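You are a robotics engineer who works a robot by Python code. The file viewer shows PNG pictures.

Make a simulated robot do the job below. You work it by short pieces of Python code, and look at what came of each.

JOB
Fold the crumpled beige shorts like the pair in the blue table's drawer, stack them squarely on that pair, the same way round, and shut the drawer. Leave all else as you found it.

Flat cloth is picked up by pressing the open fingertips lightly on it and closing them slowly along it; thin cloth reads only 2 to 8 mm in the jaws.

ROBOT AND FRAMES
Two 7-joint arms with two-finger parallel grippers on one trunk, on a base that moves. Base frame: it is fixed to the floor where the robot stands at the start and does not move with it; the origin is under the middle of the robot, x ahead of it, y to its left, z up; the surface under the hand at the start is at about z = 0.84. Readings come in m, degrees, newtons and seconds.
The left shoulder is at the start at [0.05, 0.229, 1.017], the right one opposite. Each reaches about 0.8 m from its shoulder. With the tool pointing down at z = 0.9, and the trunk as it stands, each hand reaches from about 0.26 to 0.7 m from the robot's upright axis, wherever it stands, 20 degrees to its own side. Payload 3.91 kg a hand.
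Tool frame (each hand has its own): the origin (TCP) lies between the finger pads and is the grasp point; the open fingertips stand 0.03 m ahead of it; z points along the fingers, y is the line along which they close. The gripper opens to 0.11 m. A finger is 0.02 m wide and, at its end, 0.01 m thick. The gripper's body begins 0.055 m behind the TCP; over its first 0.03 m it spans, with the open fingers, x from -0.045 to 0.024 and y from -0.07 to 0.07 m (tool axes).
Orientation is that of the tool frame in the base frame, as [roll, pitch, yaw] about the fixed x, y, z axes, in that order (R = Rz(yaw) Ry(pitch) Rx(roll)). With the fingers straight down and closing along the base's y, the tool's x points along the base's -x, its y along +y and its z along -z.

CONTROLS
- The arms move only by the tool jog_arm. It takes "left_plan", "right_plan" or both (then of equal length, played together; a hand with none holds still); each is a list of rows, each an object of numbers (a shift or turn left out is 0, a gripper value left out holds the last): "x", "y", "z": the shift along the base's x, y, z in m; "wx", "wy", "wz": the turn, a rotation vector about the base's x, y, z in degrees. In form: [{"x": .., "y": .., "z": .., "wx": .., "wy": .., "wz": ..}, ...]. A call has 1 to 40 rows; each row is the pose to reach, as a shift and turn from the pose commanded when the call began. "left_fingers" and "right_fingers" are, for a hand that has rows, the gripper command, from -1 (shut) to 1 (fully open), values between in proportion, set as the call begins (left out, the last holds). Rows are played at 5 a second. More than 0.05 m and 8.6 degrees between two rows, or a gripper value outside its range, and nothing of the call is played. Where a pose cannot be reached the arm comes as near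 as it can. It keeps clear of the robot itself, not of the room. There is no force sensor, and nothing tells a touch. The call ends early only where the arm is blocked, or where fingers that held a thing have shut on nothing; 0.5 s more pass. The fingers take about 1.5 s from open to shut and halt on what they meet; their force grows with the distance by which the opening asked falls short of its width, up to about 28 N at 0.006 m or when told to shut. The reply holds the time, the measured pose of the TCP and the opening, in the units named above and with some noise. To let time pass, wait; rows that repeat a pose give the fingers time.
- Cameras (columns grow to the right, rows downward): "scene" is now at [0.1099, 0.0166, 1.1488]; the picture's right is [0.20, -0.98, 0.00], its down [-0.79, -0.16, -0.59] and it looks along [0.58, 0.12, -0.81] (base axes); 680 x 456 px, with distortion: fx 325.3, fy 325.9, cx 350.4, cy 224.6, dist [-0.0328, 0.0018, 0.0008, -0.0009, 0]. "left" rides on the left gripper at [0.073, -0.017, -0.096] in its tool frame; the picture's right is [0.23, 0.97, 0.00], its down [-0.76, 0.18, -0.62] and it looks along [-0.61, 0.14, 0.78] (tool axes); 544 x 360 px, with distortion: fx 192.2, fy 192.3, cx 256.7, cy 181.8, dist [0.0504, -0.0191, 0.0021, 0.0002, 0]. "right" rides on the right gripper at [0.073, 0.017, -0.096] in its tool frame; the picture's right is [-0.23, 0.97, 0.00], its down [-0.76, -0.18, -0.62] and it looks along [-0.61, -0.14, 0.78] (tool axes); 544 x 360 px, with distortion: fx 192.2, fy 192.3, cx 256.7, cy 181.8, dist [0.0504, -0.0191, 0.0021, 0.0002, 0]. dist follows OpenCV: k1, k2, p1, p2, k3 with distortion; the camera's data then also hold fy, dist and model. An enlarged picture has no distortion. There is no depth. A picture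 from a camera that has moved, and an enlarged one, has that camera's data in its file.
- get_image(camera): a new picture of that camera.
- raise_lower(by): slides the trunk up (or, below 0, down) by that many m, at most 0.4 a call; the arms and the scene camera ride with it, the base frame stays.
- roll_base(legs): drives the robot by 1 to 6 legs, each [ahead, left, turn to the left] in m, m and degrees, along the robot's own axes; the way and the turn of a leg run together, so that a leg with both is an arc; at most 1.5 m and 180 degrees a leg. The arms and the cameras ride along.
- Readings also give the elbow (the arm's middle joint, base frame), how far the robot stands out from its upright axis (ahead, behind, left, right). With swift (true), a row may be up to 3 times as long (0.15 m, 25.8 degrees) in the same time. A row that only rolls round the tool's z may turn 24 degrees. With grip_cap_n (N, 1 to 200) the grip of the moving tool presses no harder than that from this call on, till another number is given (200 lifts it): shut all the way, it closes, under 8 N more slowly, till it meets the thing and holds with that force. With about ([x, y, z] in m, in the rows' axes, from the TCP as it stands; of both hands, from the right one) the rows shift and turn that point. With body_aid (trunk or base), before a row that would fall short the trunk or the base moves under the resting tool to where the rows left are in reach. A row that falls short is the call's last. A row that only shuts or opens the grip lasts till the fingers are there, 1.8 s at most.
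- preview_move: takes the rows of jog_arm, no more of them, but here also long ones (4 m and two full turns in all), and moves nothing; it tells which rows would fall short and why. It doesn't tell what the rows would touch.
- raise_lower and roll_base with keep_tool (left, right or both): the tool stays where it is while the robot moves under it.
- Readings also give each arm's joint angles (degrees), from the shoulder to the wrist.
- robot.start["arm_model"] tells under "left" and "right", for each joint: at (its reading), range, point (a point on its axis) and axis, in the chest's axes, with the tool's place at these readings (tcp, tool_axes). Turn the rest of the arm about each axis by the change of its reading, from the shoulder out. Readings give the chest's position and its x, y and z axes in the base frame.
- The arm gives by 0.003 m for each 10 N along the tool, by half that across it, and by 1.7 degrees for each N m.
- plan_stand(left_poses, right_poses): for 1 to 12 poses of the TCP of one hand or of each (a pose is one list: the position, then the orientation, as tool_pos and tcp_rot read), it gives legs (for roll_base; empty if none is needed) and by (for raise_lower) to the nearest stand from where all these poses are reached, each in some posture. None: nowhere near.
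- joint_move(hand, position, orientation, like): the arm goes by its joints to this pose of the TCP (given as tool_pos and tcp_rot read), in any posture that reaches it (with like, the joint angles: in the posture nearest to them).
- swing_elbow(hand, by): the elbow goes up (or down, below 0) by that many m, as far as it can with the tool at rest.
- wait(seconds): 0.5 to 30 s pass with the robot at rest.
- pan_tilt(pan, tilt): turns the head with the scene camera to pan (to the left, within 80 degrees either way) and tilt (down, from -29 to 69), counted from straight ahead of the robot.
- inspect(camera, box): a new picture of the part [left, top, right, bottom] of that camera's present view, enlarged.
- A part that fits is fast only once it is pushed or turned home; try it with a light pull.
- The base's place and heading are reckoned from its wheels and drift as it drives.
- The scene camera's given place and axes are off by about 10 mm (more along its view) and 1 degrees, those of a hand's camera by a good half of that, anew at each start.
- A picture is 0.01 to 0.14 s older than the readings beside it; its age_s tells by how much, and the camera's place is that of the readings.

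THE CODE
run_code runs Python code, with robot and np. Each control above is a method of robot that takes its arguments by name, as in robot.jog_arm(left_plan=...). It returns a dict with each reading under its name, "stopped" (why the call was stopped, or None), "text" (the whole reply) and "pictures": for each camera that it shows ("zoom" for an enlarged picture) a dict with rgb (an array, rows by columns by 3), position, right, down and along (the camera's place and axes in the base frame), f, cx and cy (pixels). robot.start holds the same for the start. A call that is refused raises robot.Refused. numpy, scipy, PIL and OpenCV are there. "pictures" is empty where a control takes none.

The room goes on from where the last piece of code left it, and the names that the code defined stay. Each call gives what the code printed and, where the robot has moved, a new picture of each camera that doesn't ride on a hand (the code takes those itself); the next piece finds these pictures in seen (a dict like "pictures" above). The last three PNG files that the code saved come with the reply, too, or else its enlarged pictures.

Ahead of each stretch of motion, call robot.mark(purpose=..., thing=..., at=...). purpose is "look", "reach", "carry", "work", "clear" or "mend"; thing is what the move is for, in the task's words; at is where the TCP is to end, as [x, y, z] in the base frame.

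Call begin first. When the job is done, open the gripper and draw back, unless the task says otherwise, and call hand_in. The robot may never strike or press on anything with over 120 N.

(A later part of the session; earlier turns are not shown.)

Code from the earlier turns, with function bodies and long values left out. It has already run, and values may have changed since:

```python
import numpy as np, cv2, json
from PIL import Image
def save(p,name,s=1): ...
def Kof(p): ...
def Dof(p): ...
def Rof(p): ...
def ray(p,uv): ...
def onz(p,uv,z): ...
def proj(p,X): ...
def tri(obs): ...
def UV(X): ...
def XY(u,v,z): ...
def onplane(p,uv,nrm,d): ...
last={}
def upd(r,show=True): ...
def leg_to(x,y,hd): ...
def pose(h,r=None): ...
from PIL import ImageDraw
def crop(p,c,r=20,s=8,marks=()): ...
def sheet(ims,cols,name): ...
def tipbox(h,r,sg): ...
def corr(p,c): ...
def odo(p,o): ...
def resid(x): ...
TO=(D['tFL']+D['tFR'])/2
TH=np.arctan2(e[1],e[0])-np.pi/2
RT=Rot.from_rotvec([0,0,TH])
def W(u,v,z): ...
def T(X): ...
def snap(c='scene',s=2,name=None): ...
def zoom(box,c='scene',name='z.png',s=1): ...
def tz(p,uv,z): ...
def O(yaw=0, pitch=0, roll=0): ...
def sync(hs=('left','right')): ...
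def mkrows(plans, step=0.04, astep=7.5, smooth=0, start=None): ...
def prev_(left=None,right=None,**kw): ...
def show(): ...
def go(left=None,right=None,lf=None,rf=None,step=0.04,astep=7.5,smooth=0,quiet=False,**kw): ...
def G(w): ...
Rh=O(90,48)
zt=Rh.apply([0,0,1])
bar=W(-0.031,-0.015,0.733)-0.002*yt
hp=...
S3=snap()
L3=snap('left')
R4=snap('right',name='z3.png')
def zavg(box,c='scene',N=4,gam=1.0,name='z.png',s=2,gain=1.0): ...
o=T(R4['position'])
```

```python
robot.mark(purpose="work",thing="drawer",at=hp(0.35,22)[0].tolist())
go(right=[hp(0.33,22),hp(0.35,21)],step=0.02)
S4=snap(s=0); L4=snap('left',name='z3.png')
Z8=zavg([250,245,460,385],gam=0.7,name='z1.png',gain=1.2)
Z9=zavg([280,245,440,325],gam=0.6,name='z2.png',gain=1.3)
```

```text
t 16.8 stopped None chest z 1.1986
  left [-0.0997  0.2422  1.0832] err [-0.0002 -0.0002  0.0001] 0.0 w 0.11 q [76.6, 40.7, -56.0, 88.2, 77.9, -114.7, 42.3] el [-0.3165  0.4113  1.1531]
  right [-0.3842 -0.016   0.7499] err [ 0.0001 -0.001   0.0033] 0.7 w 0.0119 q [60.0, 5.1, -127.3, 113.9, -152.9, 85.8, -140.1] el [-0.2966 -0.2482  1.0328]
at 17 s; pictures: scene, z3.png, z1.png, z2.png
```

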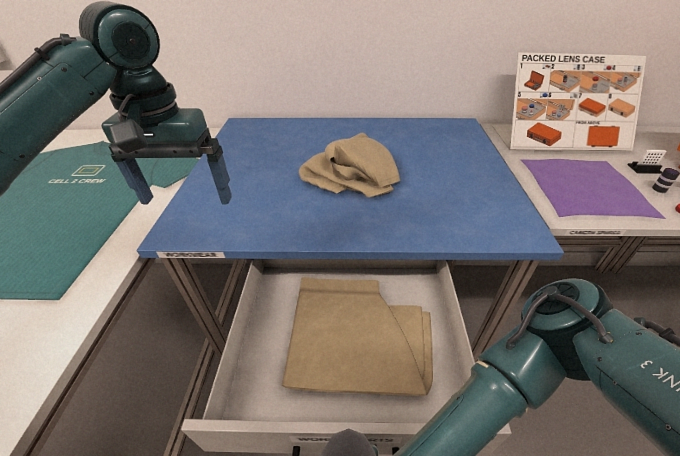

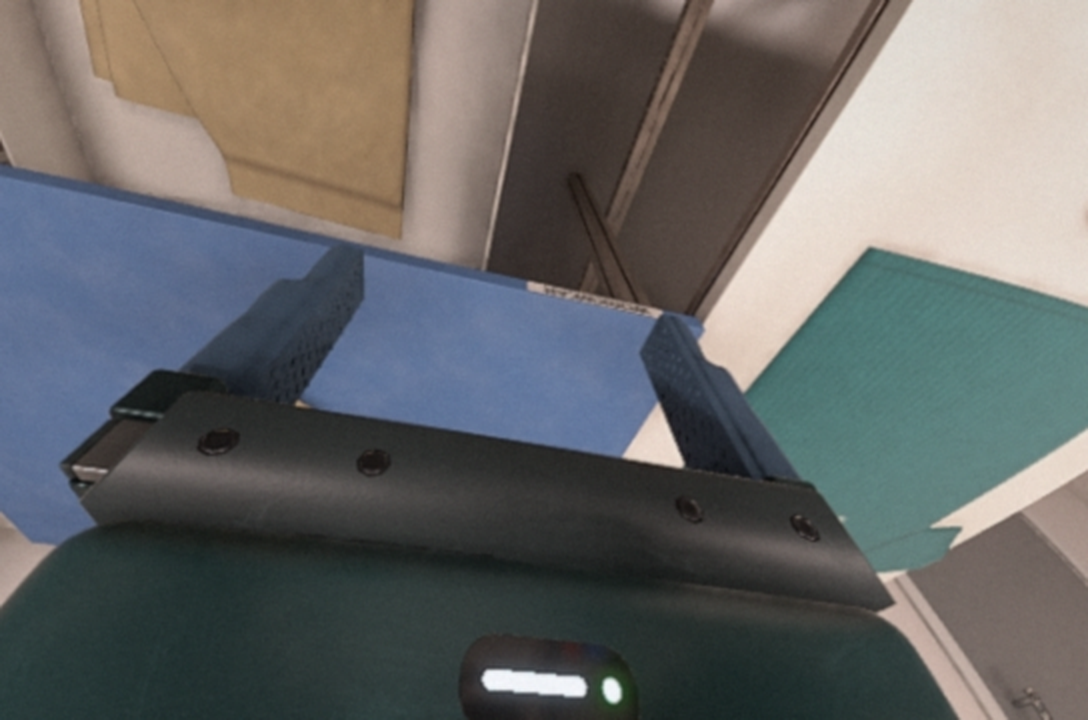

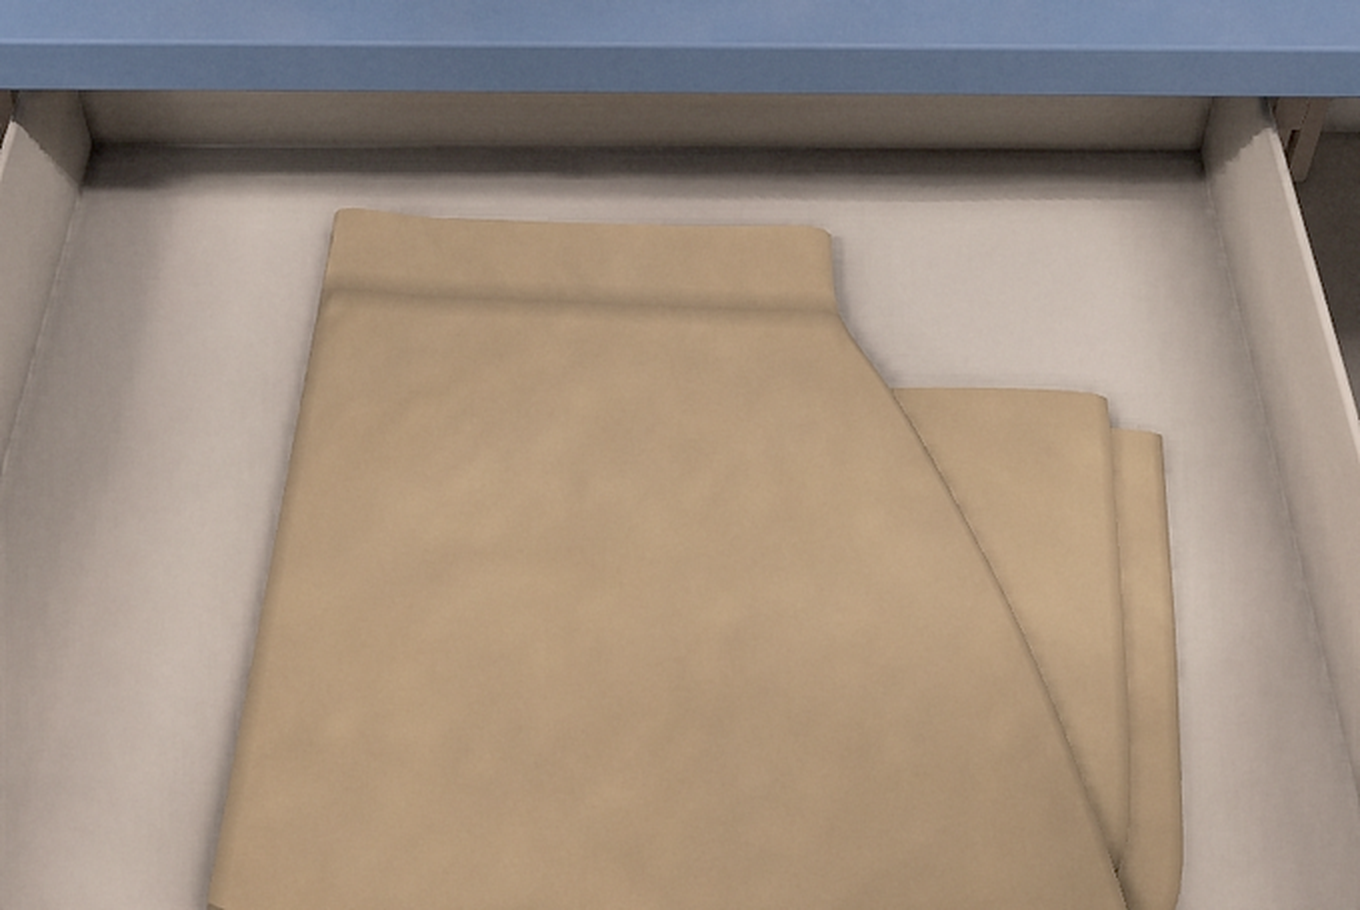

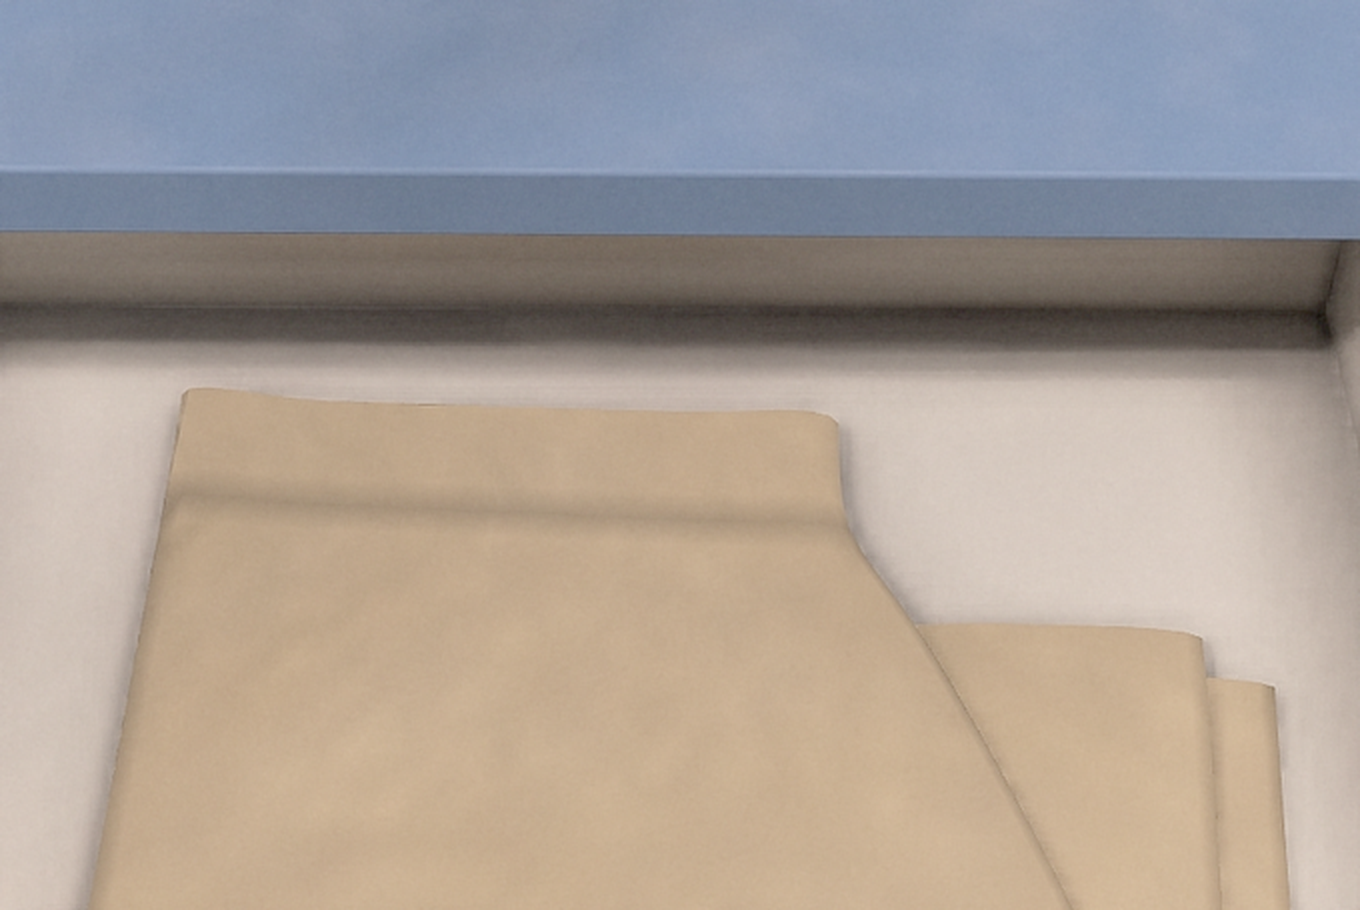

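```python
def topview(p,z,u0,u1,v0,v1,ppm=1500,name=None,gam=1.0,grid=0.05,marks=()):
    H,Wd=int((u1-u0)*ppm),int((v1-v0)*ppm)
    uu,vv=np.meshgrid(u1-np.arange(H)/ppm,v1-np.arange(Wd)/ppm,indexing='ij')
    X=RT.apply(np.c_[uu.ravel(),vv.ravel(),np.full(uu.size,z)])+TO
    c=(X-p['position'])@Rof(p).T; a=c[:,0]/c[:,2]; b=c[:,1]/c[:,2]; r2=a*a+b*b; k=Dof(p)
    f=1+k[0]*r2+k[1]*r2*r2
    mx=(a*f+2*k[2]*a*b+k[3]*(r2+2*a*a))*p['f']+p['cx']; my=(b*f+k[2]*(r2+2*b*b)+2*k[3]*a*b)*p.get('fy',p['f'])+p['cy']
    bad=(c[:,2]<0)|(r2>4); mx[bad]=-10
    im=cv2.remap(p['rgb'],mx.reshape(H,Wd).astype('f4'),my.reshape(H,Wd).astype('f4'),cv2.INTER_CUBIC)
    raw=im
    im=Image.fromarray((255*(im/255.)**gam).astype(np.uint8)); d=ImageDraw.Draw(im,'RGBA')
    if grid:
        for u in np.arange(np.ceil(u0/grid),u1/grid)*grid:
            y=(u1-u)*ppm; d.line([0,y,Wd,y],fill=(255,255,255,45)); d.text((2,y-11),f'{u:.2f}',fill='yellow')
        for v in np.arange(np.ceil(v0/grid),v1/grid)*grid:
            xx=(v1-v)*ppm; d.line([xx,0,xx,H],fill=(255,255,255,45)); d.text((xx+2,2),f'{v:.2f}',fill='yellow')
    for m in marks:
        m=np.atleast_2d(m); pts=[((v1-q[1])*ppm,(u1-q[0])*ppm) for q in m]
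        if len(pts)>1: d.line(pts,fill='red')
        else: d.ellipse([pts[0][0]-3,pts[0][1]-3,pts[0][0]+3,pts[0][1]+3],fill='red')
    if name: im.save(name)
    return raw
Z10=zavg([170,245,520,456],gam=0.75,name='z1.png',gain=1.2)
topview(Z10,0.707,-0.36,0.12,-0.27,0.27,ppm=2000,name='z2.png')
Z11=zavg([275,345,445,410],gam=0.7,name='z3.png',gain=1.2)
for a,b in[((168,104.5),(200.5,118.5)),((415.5,116),(116.5,96)),((554,198.5),(58,47.5)),((580.5,217),(48,38))]:
    X,e=tri([(Z8,a),(L4,b)]);print(T(X),e)
print('back wall',tz(Z8,[[46,72],[601,76]],0.70))
```

```text
[0.0298 0.1211 0.7109] [array([-1.1,  1.4]), array([-0.4,  0.4])]
[ 0.0251 -0.0712  0.7048] [array([-0.4,  1. ]), array([-0.3,  0.3])]
[-0.0477 -0.1674  0.7035] [array([-0.1,  0.4]), array([-0.1,  0.1])]
[-0.06   -0.1851  0.6991] [array([-0.1,  0.4]), array([-0.1,  0.1])]
back wall [[ 0.0731  0.2261  0.7   ]
 [ 0.0716 -0.2245  0.7   ]]
at 17 s; pictures: z1.png, z2.png, z3.png
```

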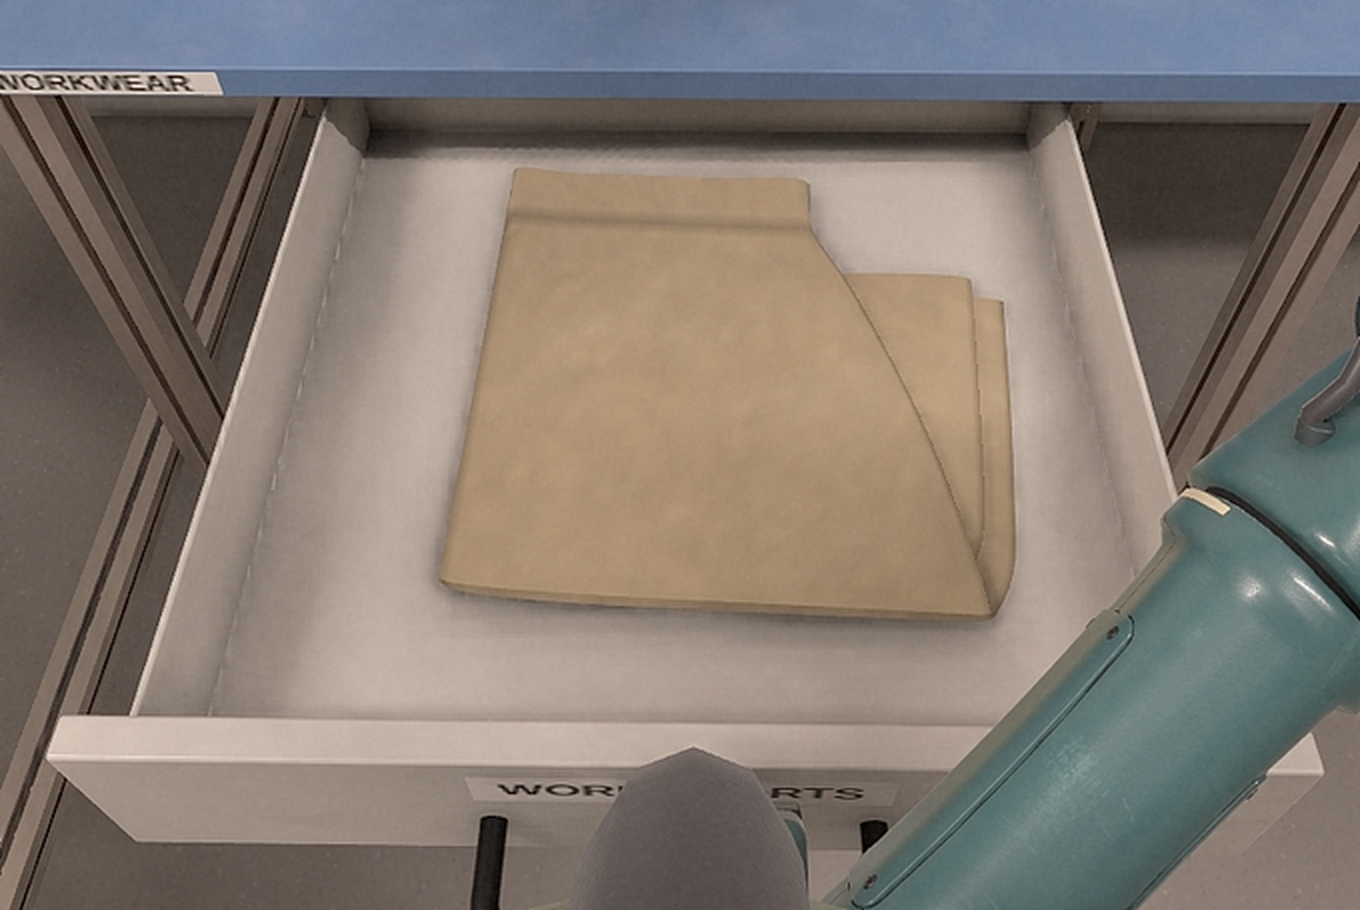

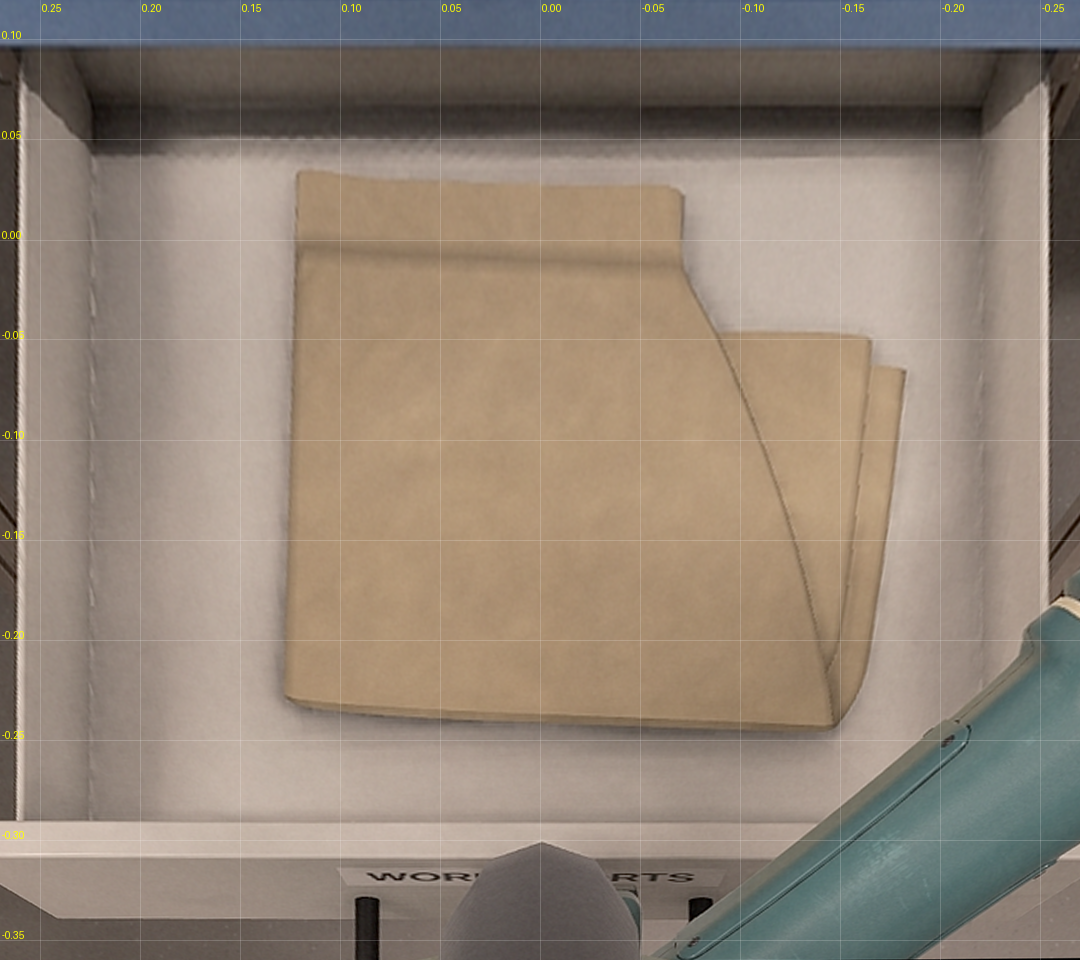

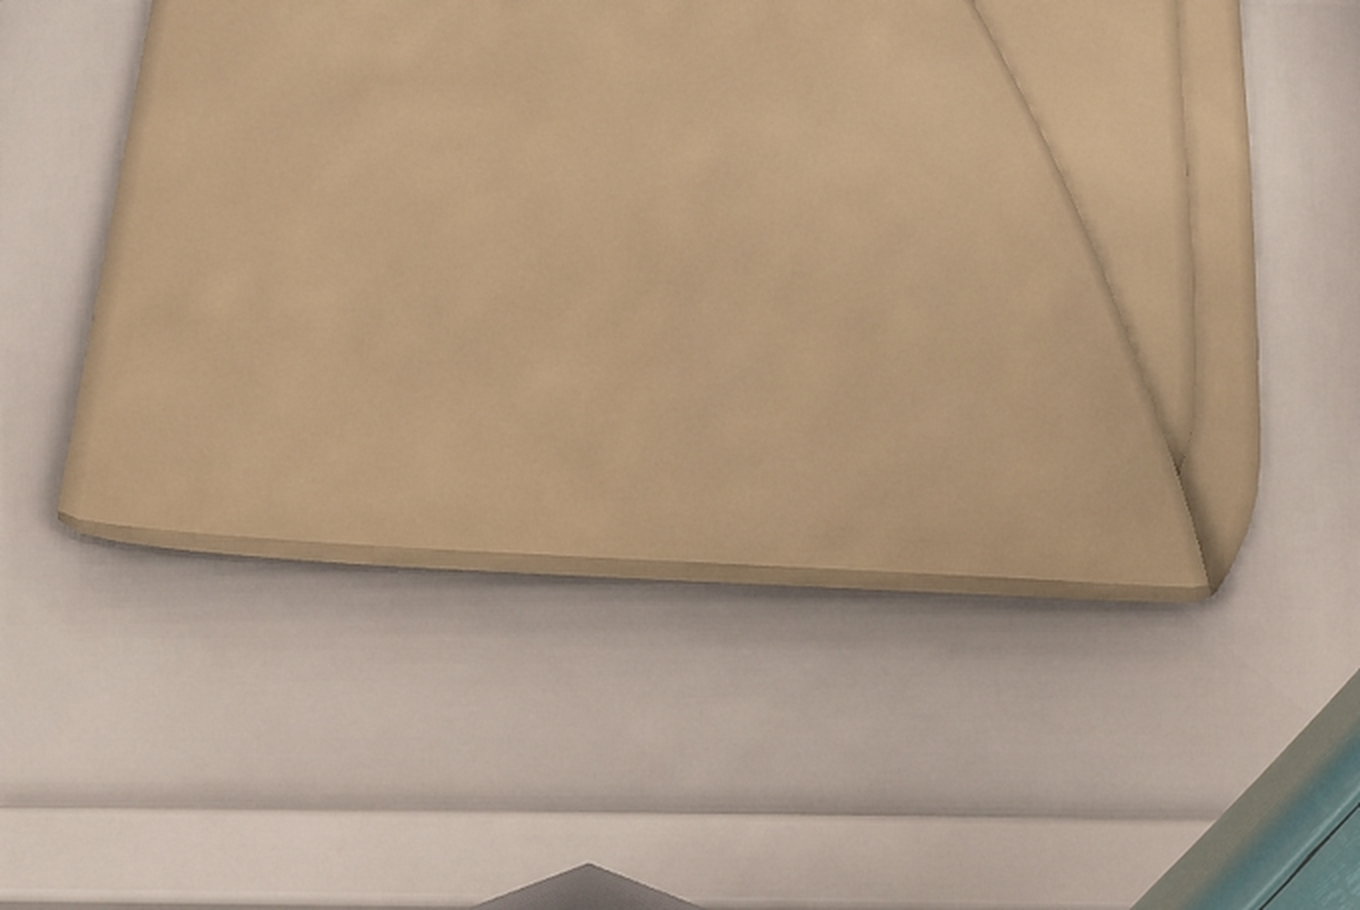

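```python
MODEL=dict(pull=0.35,wL=(0.030,0.121),wR=(0.025,-0.071),fL=(-0.232,0.124),fR=(-0.243,-0.146),h1=(-0.048,-0.167),h2=(-0.061,-0.185))
robot.mark(purpose="work",thing="drawer",at=hp(0.0,48)[0].tolist())
go(right=[hp(0.27,28),hp(0.15,40),hp(0.04,48),hp(0.015,48),hp(0.0,48)],step=0.035,quiet=True)
show()
robot.mark(purpose="clear",thing="drawer handle",at=W(-0.17,-0.24,1.08).tolist())
go(right=[hp(0.0,48)],rf=G(0.036),quiet=True)
go(right=[(bar-0.07*zt,Rh),(W(-0.17,-0.24,1.08),O(0,0))],smooth=1)
S5=snap()
```

```text
t 19.9 stopped None chest z 1.1979
  left [-0.0994  0.2424  1.0832] err [ 0.0002 -0.      0.0001] 0.0 w 0.11 q [76.7, 40.6, -55.9, 88.2, 78.0, -114.8, 42.3] el [-0.3167  0.4113  1.1521]
  right [-0.0418 -0.0147  0.7421] err [-0.0025  0.0003 -0.0011] 0.3 w 0.0119 q [67.4, -0.1, -125.6, 60.8, -159.4, 50.9, -156.4] el [-0.2773 -0.2195  1.068 ]
t 24.3 stopped None chest z 1.1983
  left [-0.0996  0.2424  1.0831] err [0. 0. 0.] 0.0 w 0.11 q [76.7, 40.7, -56.0, 88.2, 77.9, -114.7, 42.3] el [-0.3167  0.4113  1.1521]
  right [-0.1699 -0.24    1.0803] err [ 0.0001 -0.      0.0003] 0.4 w 0.0359 q [96.9, 52.8, -85.5, 106.8, -82.9, 98.1, -125.6] el [-0.358  -0.471   1.2241]
at 24 s; pictures: scene, scene.png
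```

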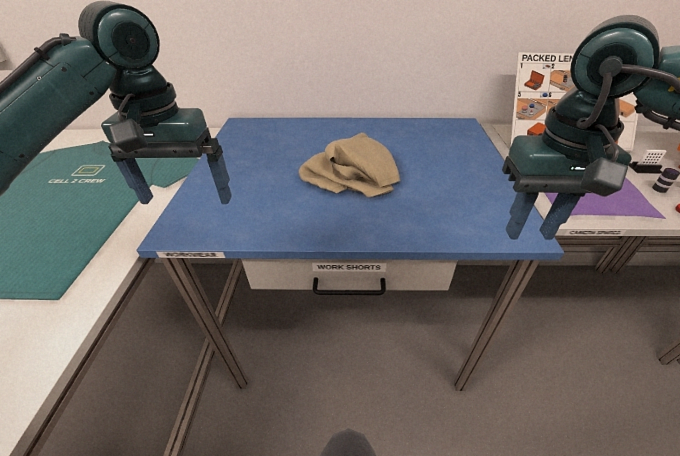

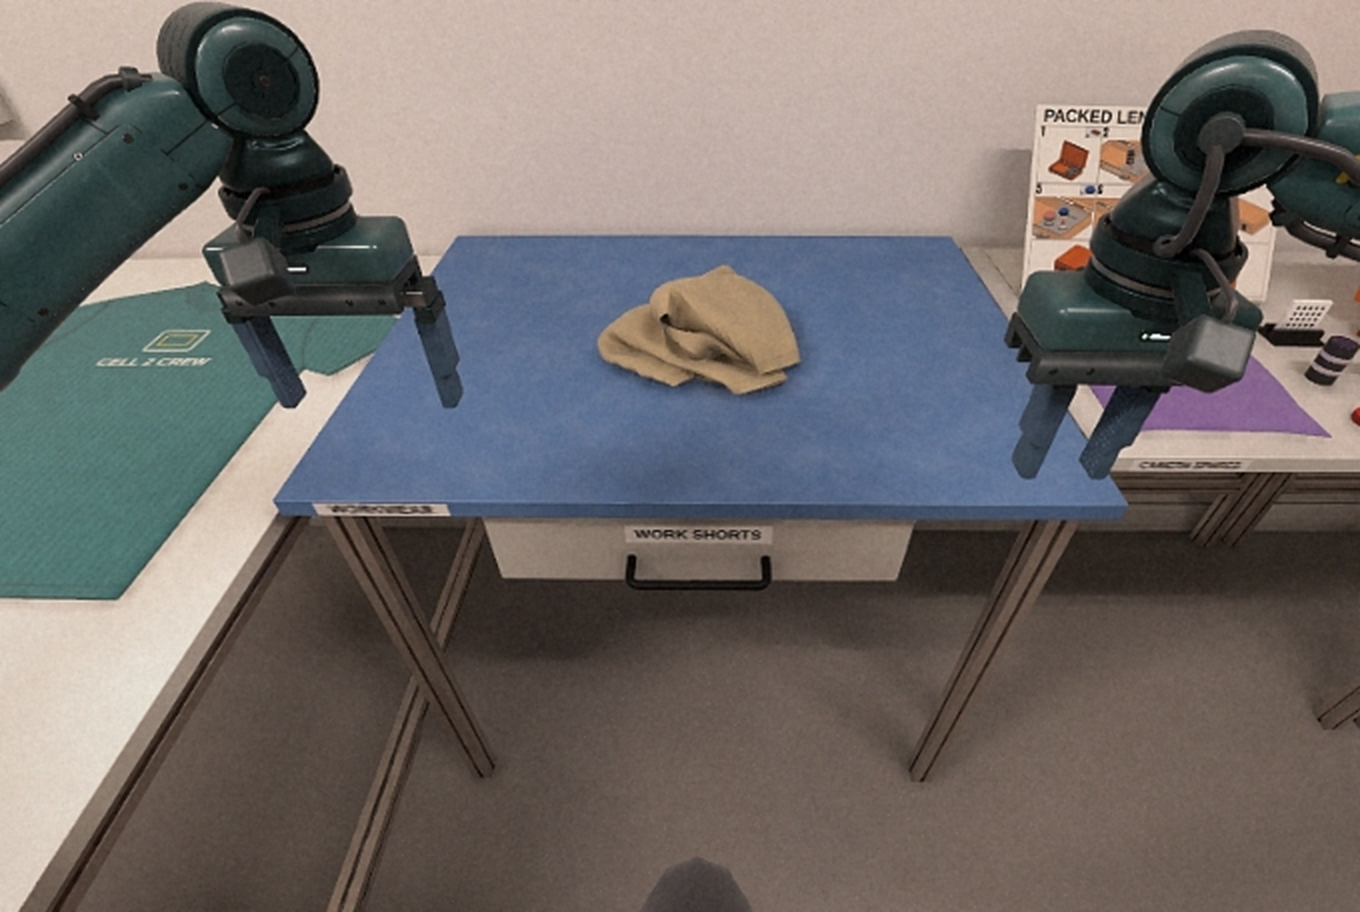

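```python
robot.mark(purpose="reach",thing="crumpled beige shorts",at=W(0.165,-0.24,1.14).tolist())
Zfar=zavg([285,120,415,207],name='z3.png')
g=W(-0.27,0,0); L=leg_to(g[0],g[1],np.degrees(TH)); print(L)
upd(robot.roll_base(legs=[L]),False)
upd(robot.raise_lower(by=0.06),False)
upd(robot.pan_tilt(pan=0,tilt=52),False); sync(); show()
print(T(np.r_[last['robot x, y, heading'][:2],0]),last['robot x, y, heading'])
S6=snap(s=0); L6=snap('left',name='z2.png'); R6=snap('right',name='z3.png')
c=proj(S6,W(0.33,0,0.86)); print(c)
Z12=zavg([c[0]-105,c[1]-70,c[0]+105,c[1]+70],name='z1.png',gam=0.8,gain=1.15)
```

```text
[0.3378502531879487, 0.004913657168456284, -0.1657155285931644]
t 29.2 stopped None chest z 1.2559
  left [0.2396 0.2428 1.143 ] err [0. 0. 0.] 0.0 w 0.11 q [77.3, 40.7, -56.5, 88.1, 78.4, -114.6, 42.4] el [0.0228 0.412  1.213 ]
  right [ 0.1681 -0.2391  1.1398] err [0. 0. 0.] 0.0 w 0.0359 q [97.5, 52.7, -85.9, 106.7, -82.6, 98.2, -125.2] el [-0.0198 -0.4696  1.284 ]
[-0.2718 -0.0053  0.    ] [0.182, 0.1754, -20.9]
[350.2041 200.7547]
at 29 s; pictures: scene, z2.png, z3.png, z1.png
```

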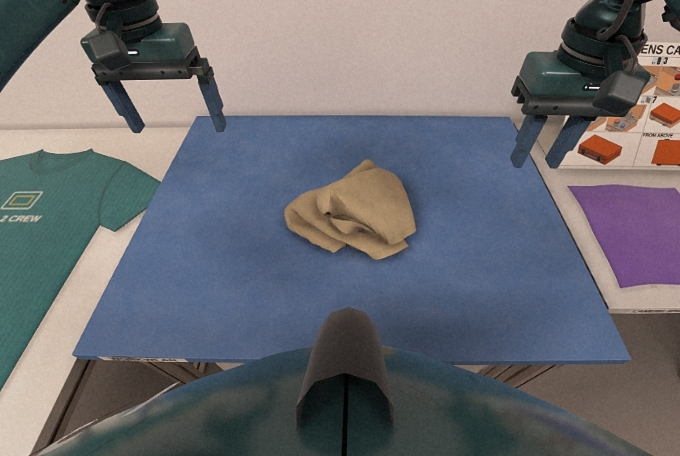

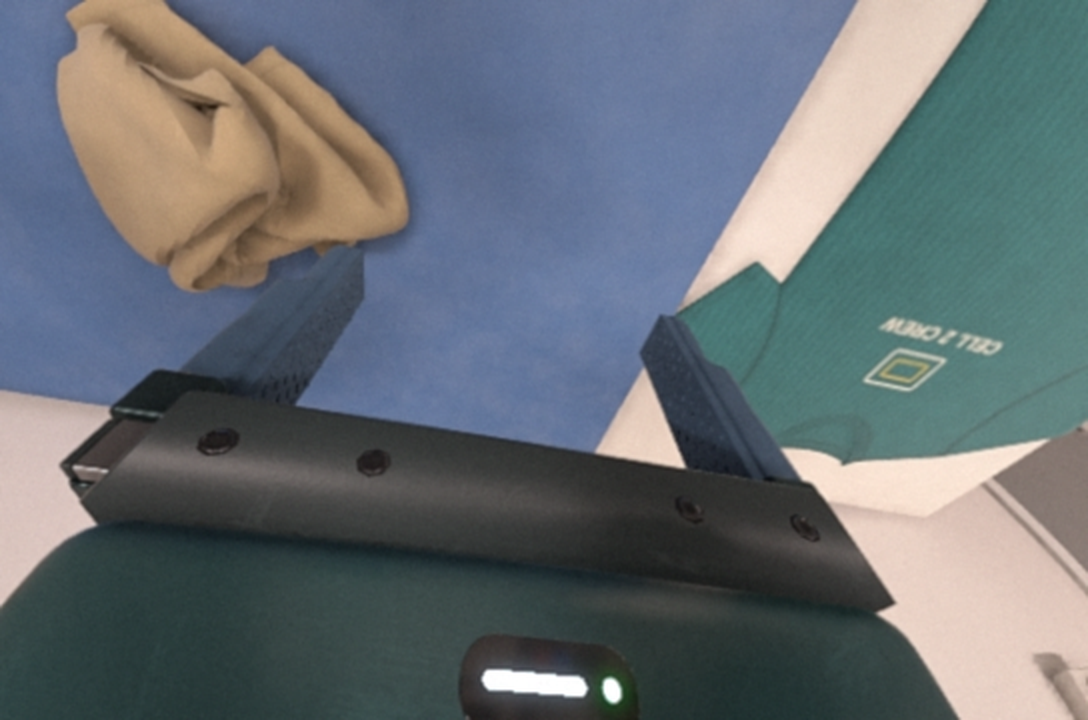

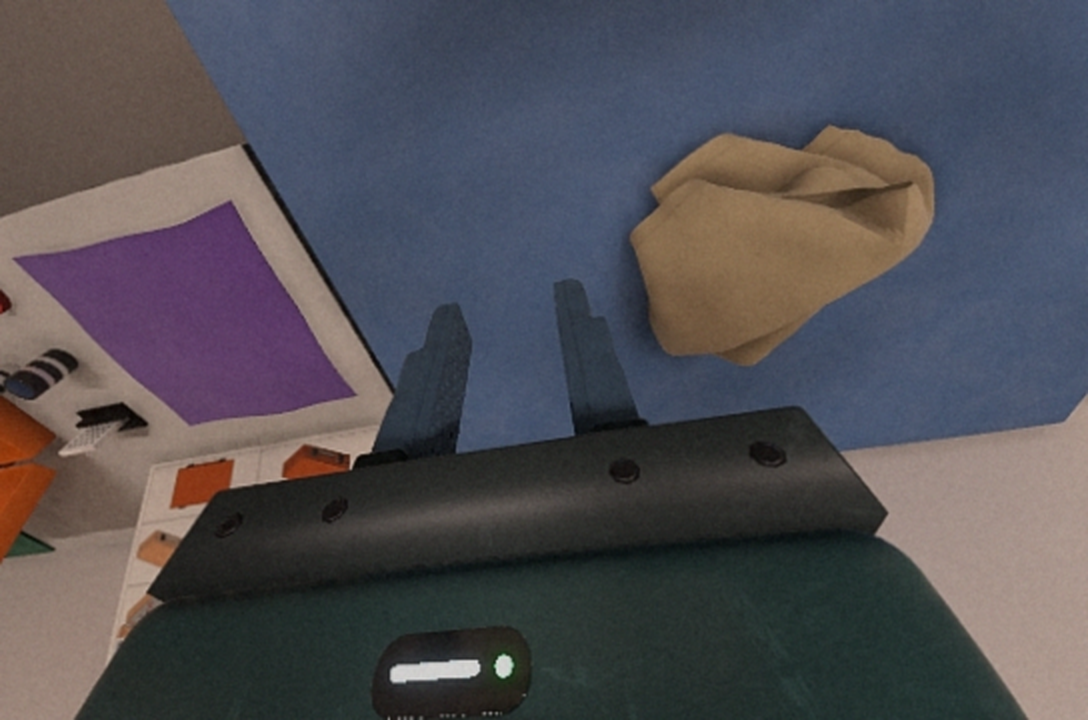

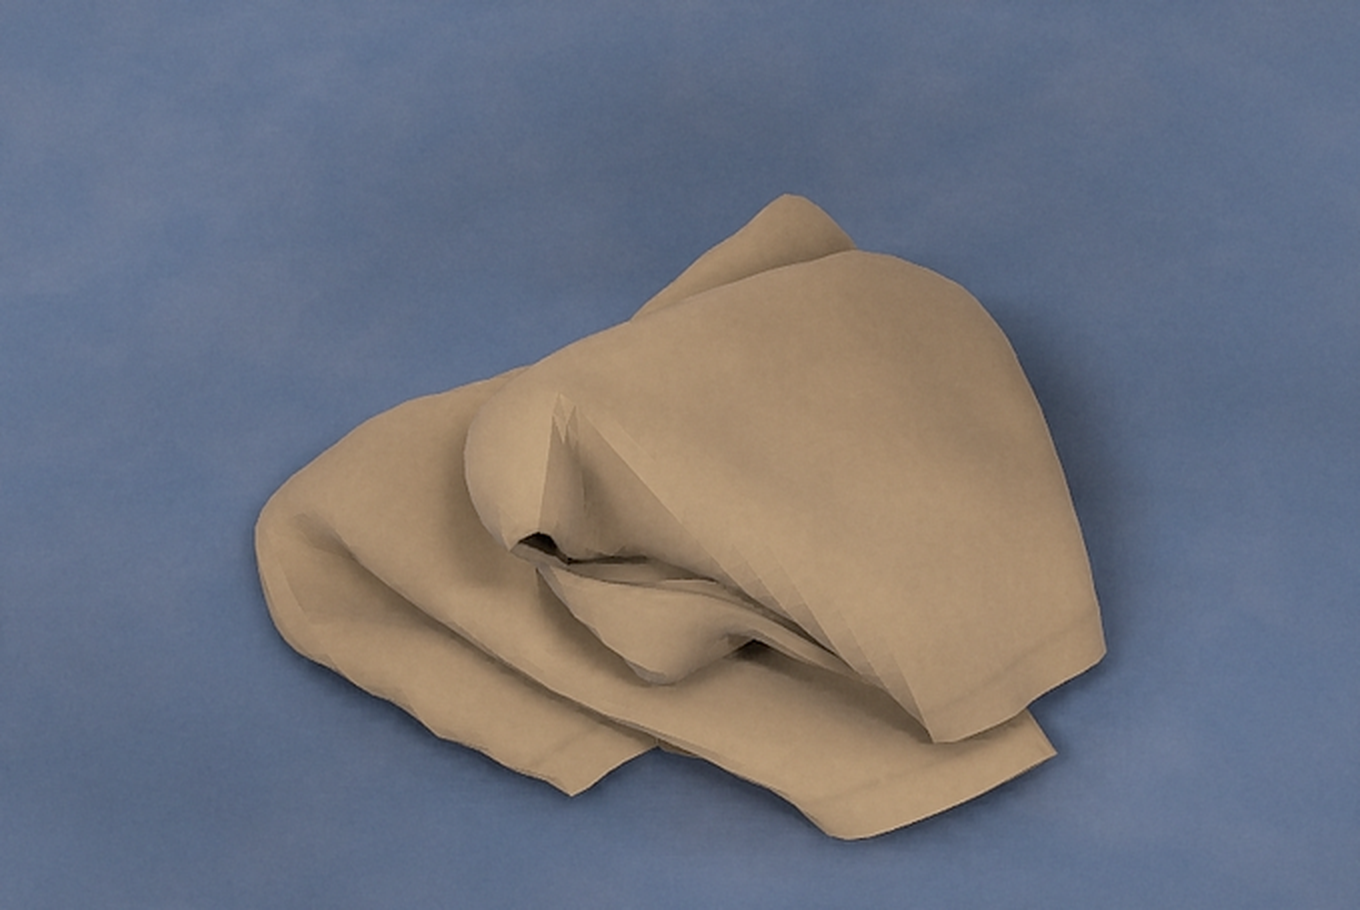

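```python
print(tz(S6,[[73,355],[630,360],[510,116.5],[196,116]],0.8365))
def enh(z,name,s=2,k=2.5):
    a=z['rgb'].astype(np.float32); g=a.mean(2); b=cv2.GaussianBlur(g,(0,0),1.0); m=cv2.GaussianBlur(g,(0,0),14)
    o=np.clip(a*((m+(b-m)*k+10)/(g+1e-3))[...,None],0,255).astype(np.uint8)
    save({'rgb':o},name,s)
Z13=zavg([280,160,430,262],N=6,name='z1.png',gam=0.8,gain=1.15); enh(Z13,'z1.png')
ZL=zavg([10,0,235,150],'left',N=6,name='z2.png'); enh(ZL,'z2.png',k=2)
ZR=zavg([295,55,490,185],'right',N=6,name='z3.png',gam=0.8,gain=1.2); enh(ZR,'z3.png',k=2)
```

```text
[[ 0.0011  0.4651  0.8365]
 [-0.0032 -0.4678  0.8365]
 [ 0.693  -0.4735  0.8365]
 [ 0.6954  0.4647  0.8365]]
at 29 s; pictures: z1.png, z2.png, z3.png
```

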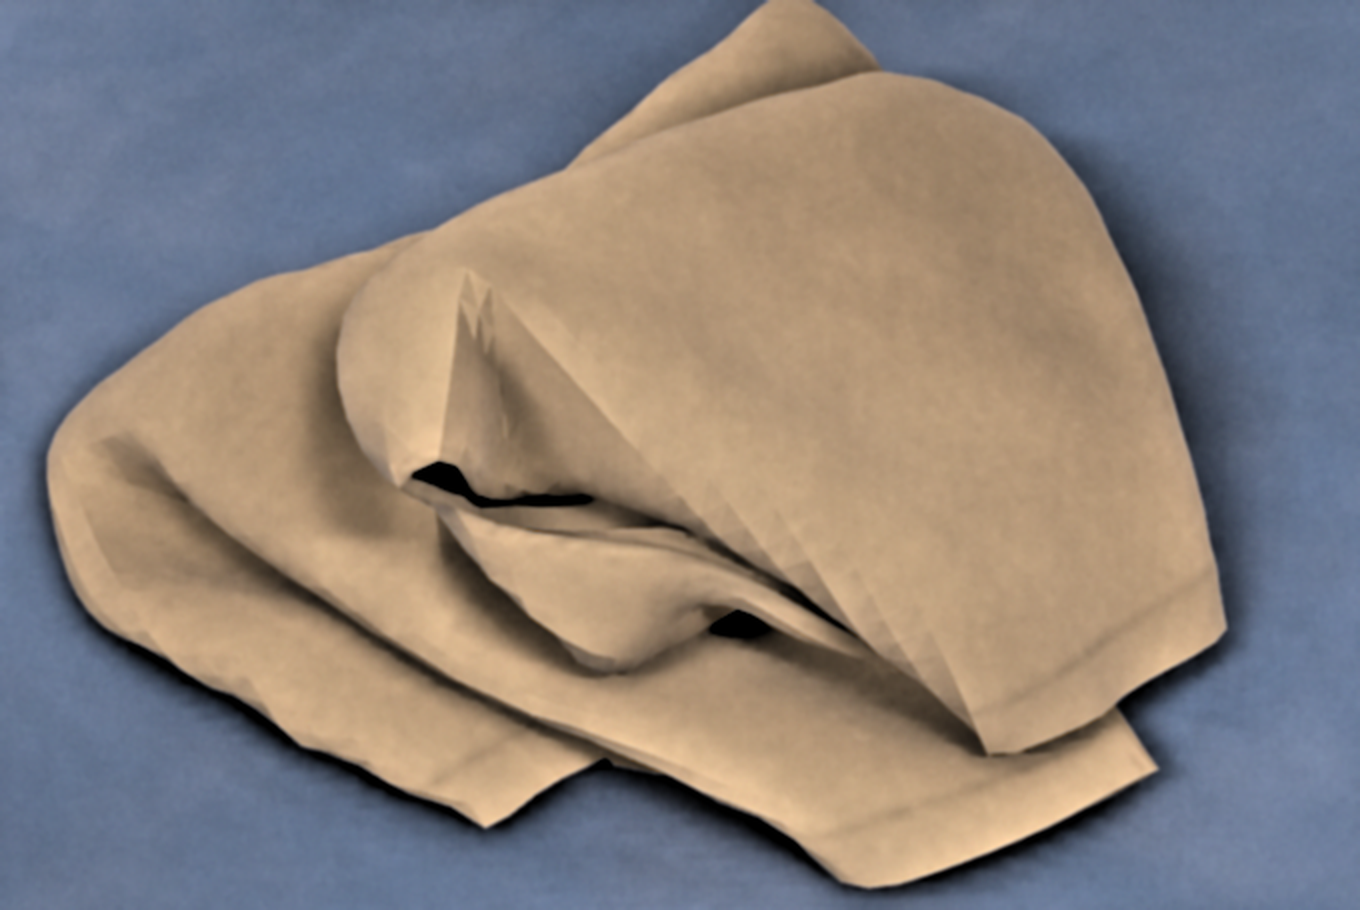

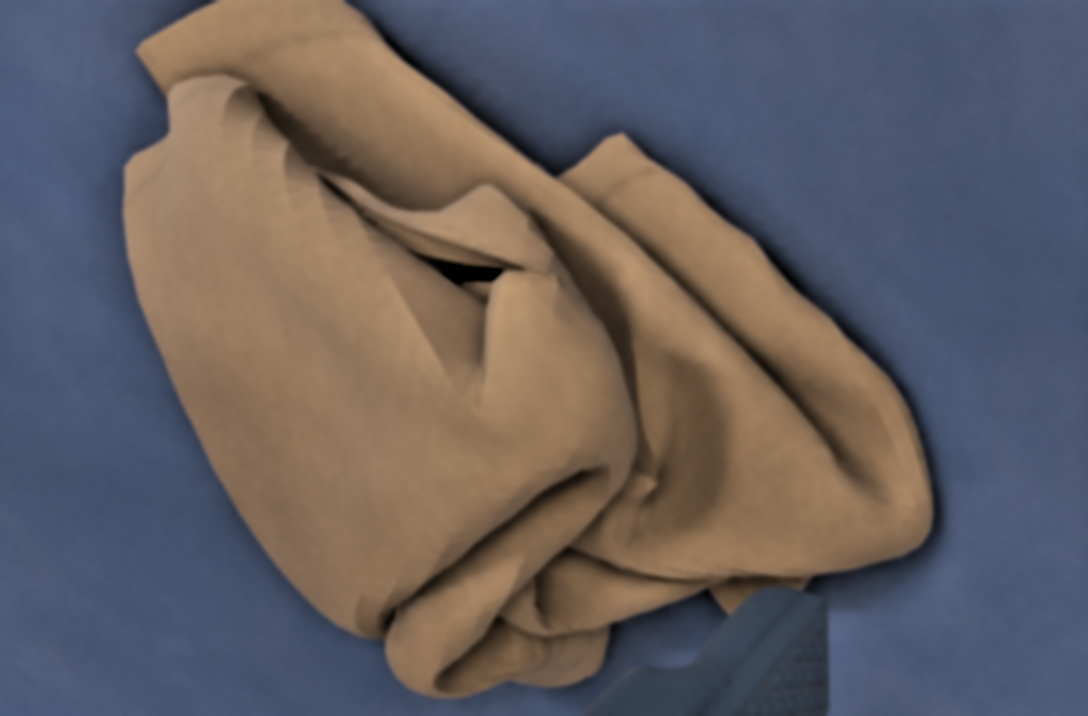

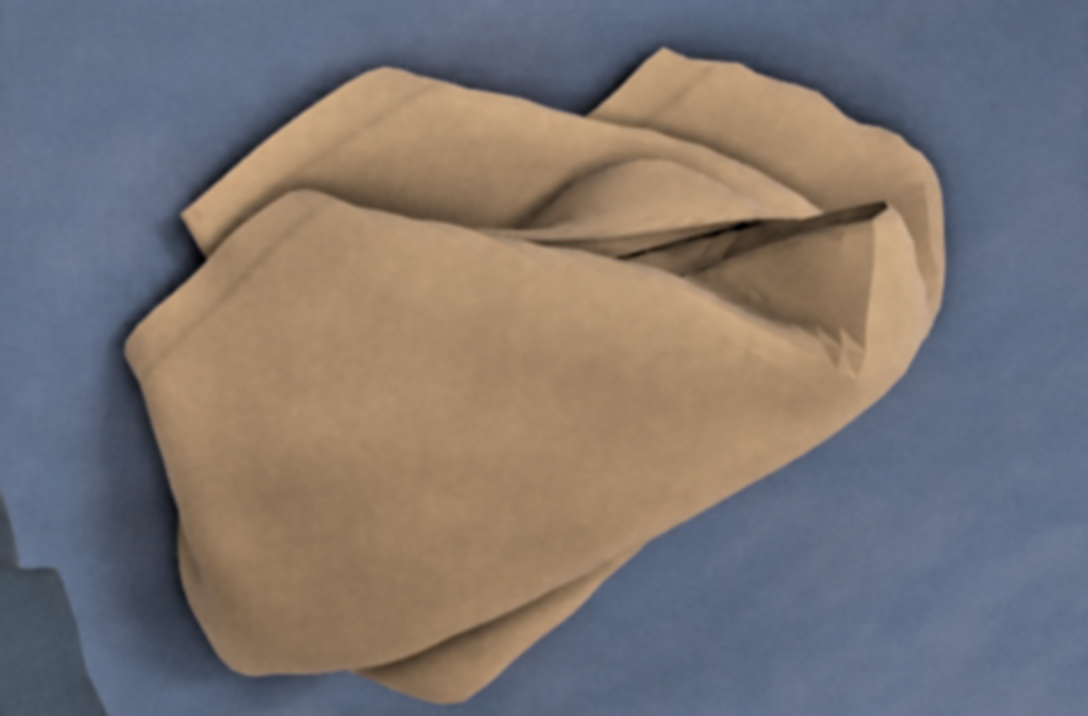

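```python
enh(Z9,'z1.png',k=4)
def tr(*o):
    X,e=tri([(p,np.array(uv)/2-0.25) for p,uv in o]); print(T(X),np.round(np.ravel(e),1)); return T(X)
print('mid corner');tr((Z13,(1157,768)),(ZL,(137,50)),(ZR,(182,215)))
print('low corner');tr((Z13,(486,828)),(ZL,(622,133)),(ZR,(664,47)))
print('low line');tr((Z13,(435,782)),(ZL,(660,170)),(ZR,(712,66)))
print('mid left');tr((Z13,(860,886)),(ZR,(385,67)))
print('mid line');tr((Z13,(815,838)),(ZL,(378,33)),(ZR,(432,85)))
print('top right');tr((Z13,(1226,630)),(ZL,(126,162)),(ZR,(125,345)))
print('top left');tr((Z13,(990,753)),(ZL,(228,76)),(ZR,(297,190)))
print('hole');tr((Z13,(400,484)),(ZL,(555,272)),(ZR,(886,203)))
print('dimple');tr((Z13,(468,270)),(ZL,(480,412)),(ZR,(857,378)))
print('far tip');tr((Z13,(790,0)),(ZL,(440,697)),(ZR,(450,703)))
print('tongue');tr((Z13,(605,672)),(ZL,(488,184)),(ZR,(655,158)))
topview(Z13,0.85,0.15,0.55,-0.2,0.2,ppm=2400,name='z2.png')
```

```text
mid corner
[ 0.2196 -0.12    0.8453] [ 3.   0.8  1.1  1.1  1.6 -0.4]
low corner
[0.2057 0.0318 0.8407] [ 3.2  1.1  1.1 -0.   1.9  0.7]
low line
[0.2136 0.0446 0.8457] [ 0.7  3.2 -0.6  0.8  1.5  0.9]
mid left
[ 0.193  -0.0517  0.835 ] [2.1 3.2 1.8 1.9]
mid line
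[ 0.198  -0.0411  0.8462] [ 1.7  4.2 -0.6  2.7  2.4 -0.2]
top right
[ 0.2579 -0.1405  0.8449] [ 3.4  3.1  0.1  7.2  2.4 -4.9]
top left
[ 0.218  -0.0837  0.8543] [ 8.6 -0.5  4.3  0.6  3.9 -0.3]
hole
[0.2363 0.0473 0.9238] [3.3 2.2 1.  1.2 3.  0.1]
dimple
[0.2729 0.0335 0.9504] [2.8 1.9 1.  1.1 2.6 0. ]
far tip
[ 0.4097 -0.0381  0.9075] [-0.   1.2 -0.1 -0.1  0.3  0.7]
tongue
[0.2234 0.0072 0.8813] [-2.3 -6.2  0.4 -2.6 -3.3 -1.2]
at 29 s; pictures: z1.png, z2.png
```

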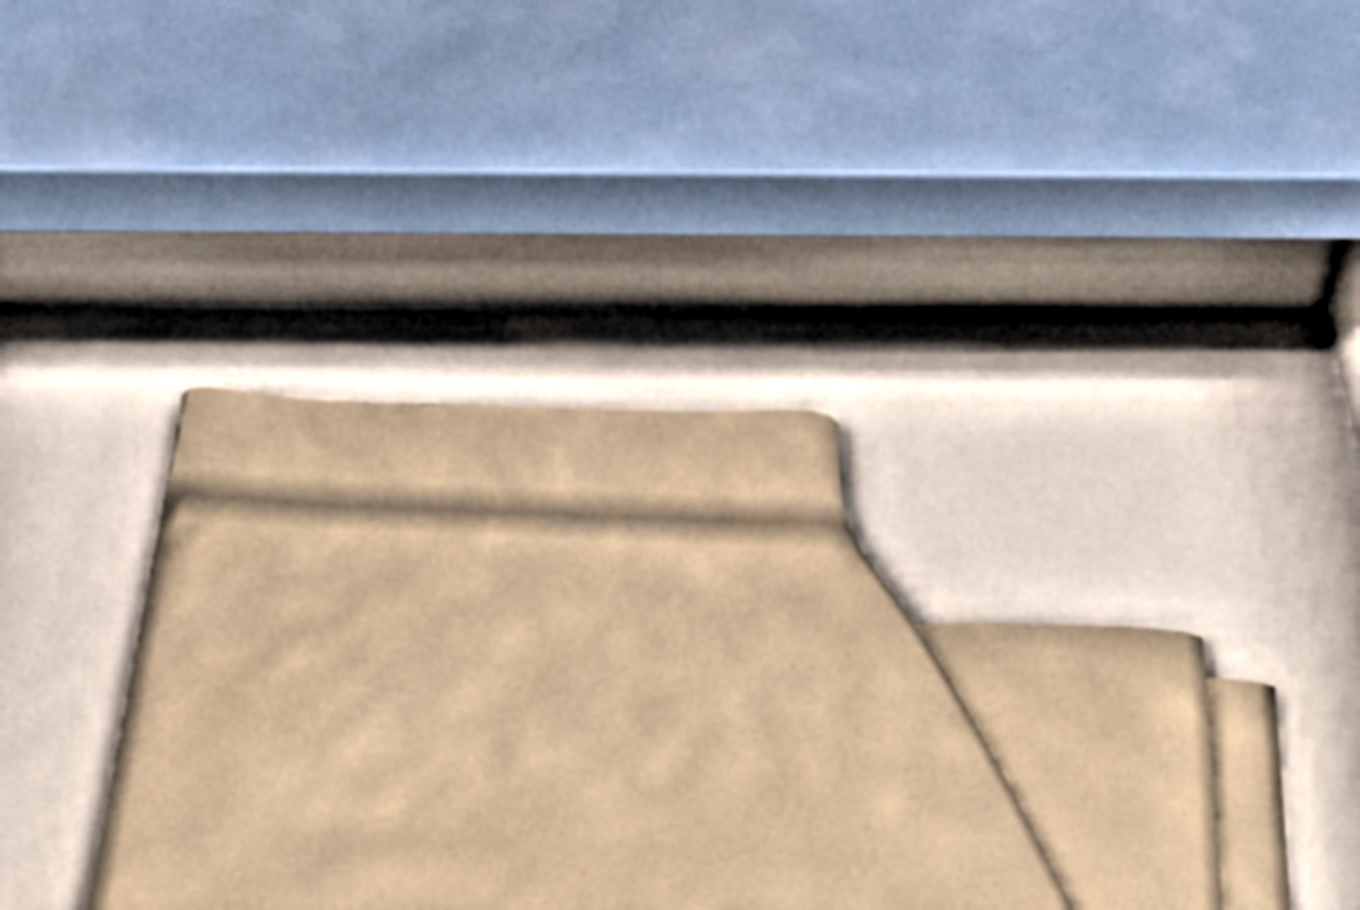

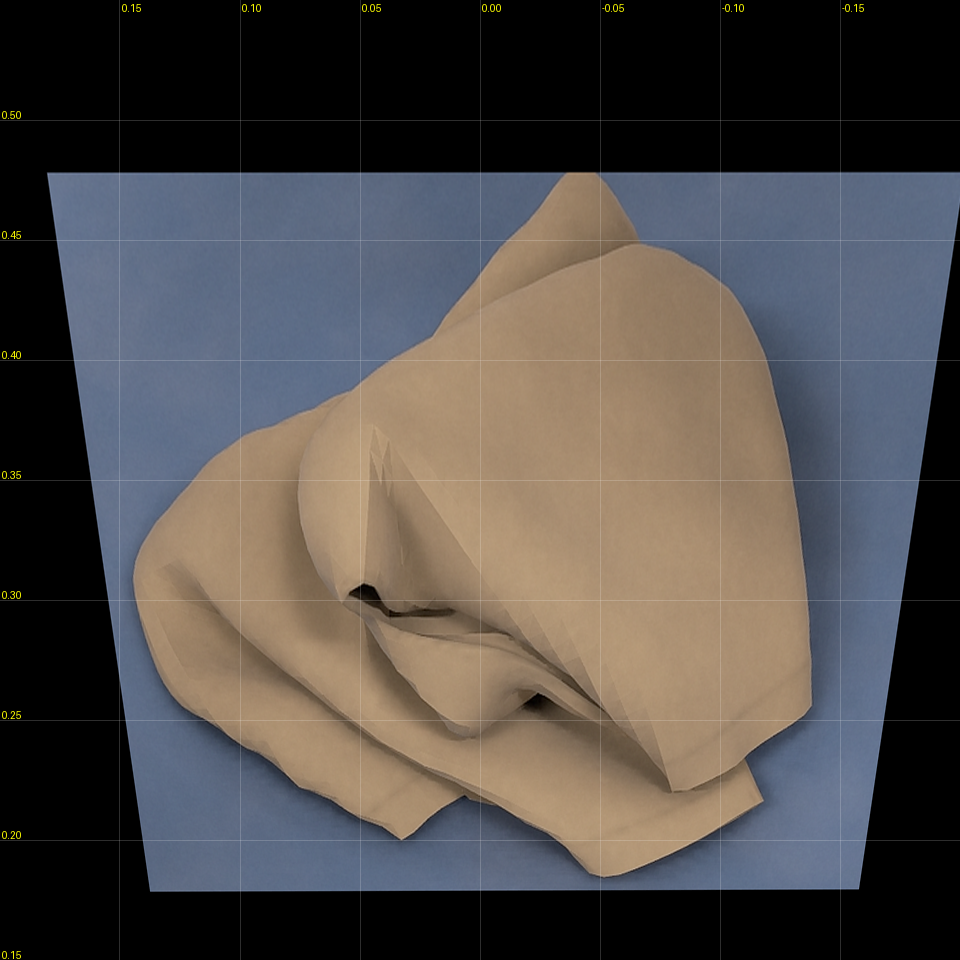

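```python
print(tz(ZL,np.array([[600,665],[515,685],[545,655],[728,615],[712,590],[808,585],[930,520],[645,485]])/2,0.842))
ZL2=zavg([75,95,195,165],'left',N=8,name='z2.png',gam=0.85,gain=1.1); enh(ZL2,'z2.png',k=2.5)
topview(L6,0.845,0.15,0.55,-0.2,0.2,ppm=2000,name='z1.png')
```

```text
[[ 0.421  -0.0083  0.842 ]
 [ 0.4422 -0.0511  0.842 ]
 [ 0.4216 -0.0334  0.842 ]
 [ 0.3801  0.0543  0.842 ]
 [ 0.3693  0.0481  0.842 ]
 [ 0.3567  0.0911  0.842 ]
 [ 0.3144  0.1436  0.842 ]
 [ 0.3276  0.0241  0.842 ]]
at 29 s; pictures: z2.png, z1.png
```

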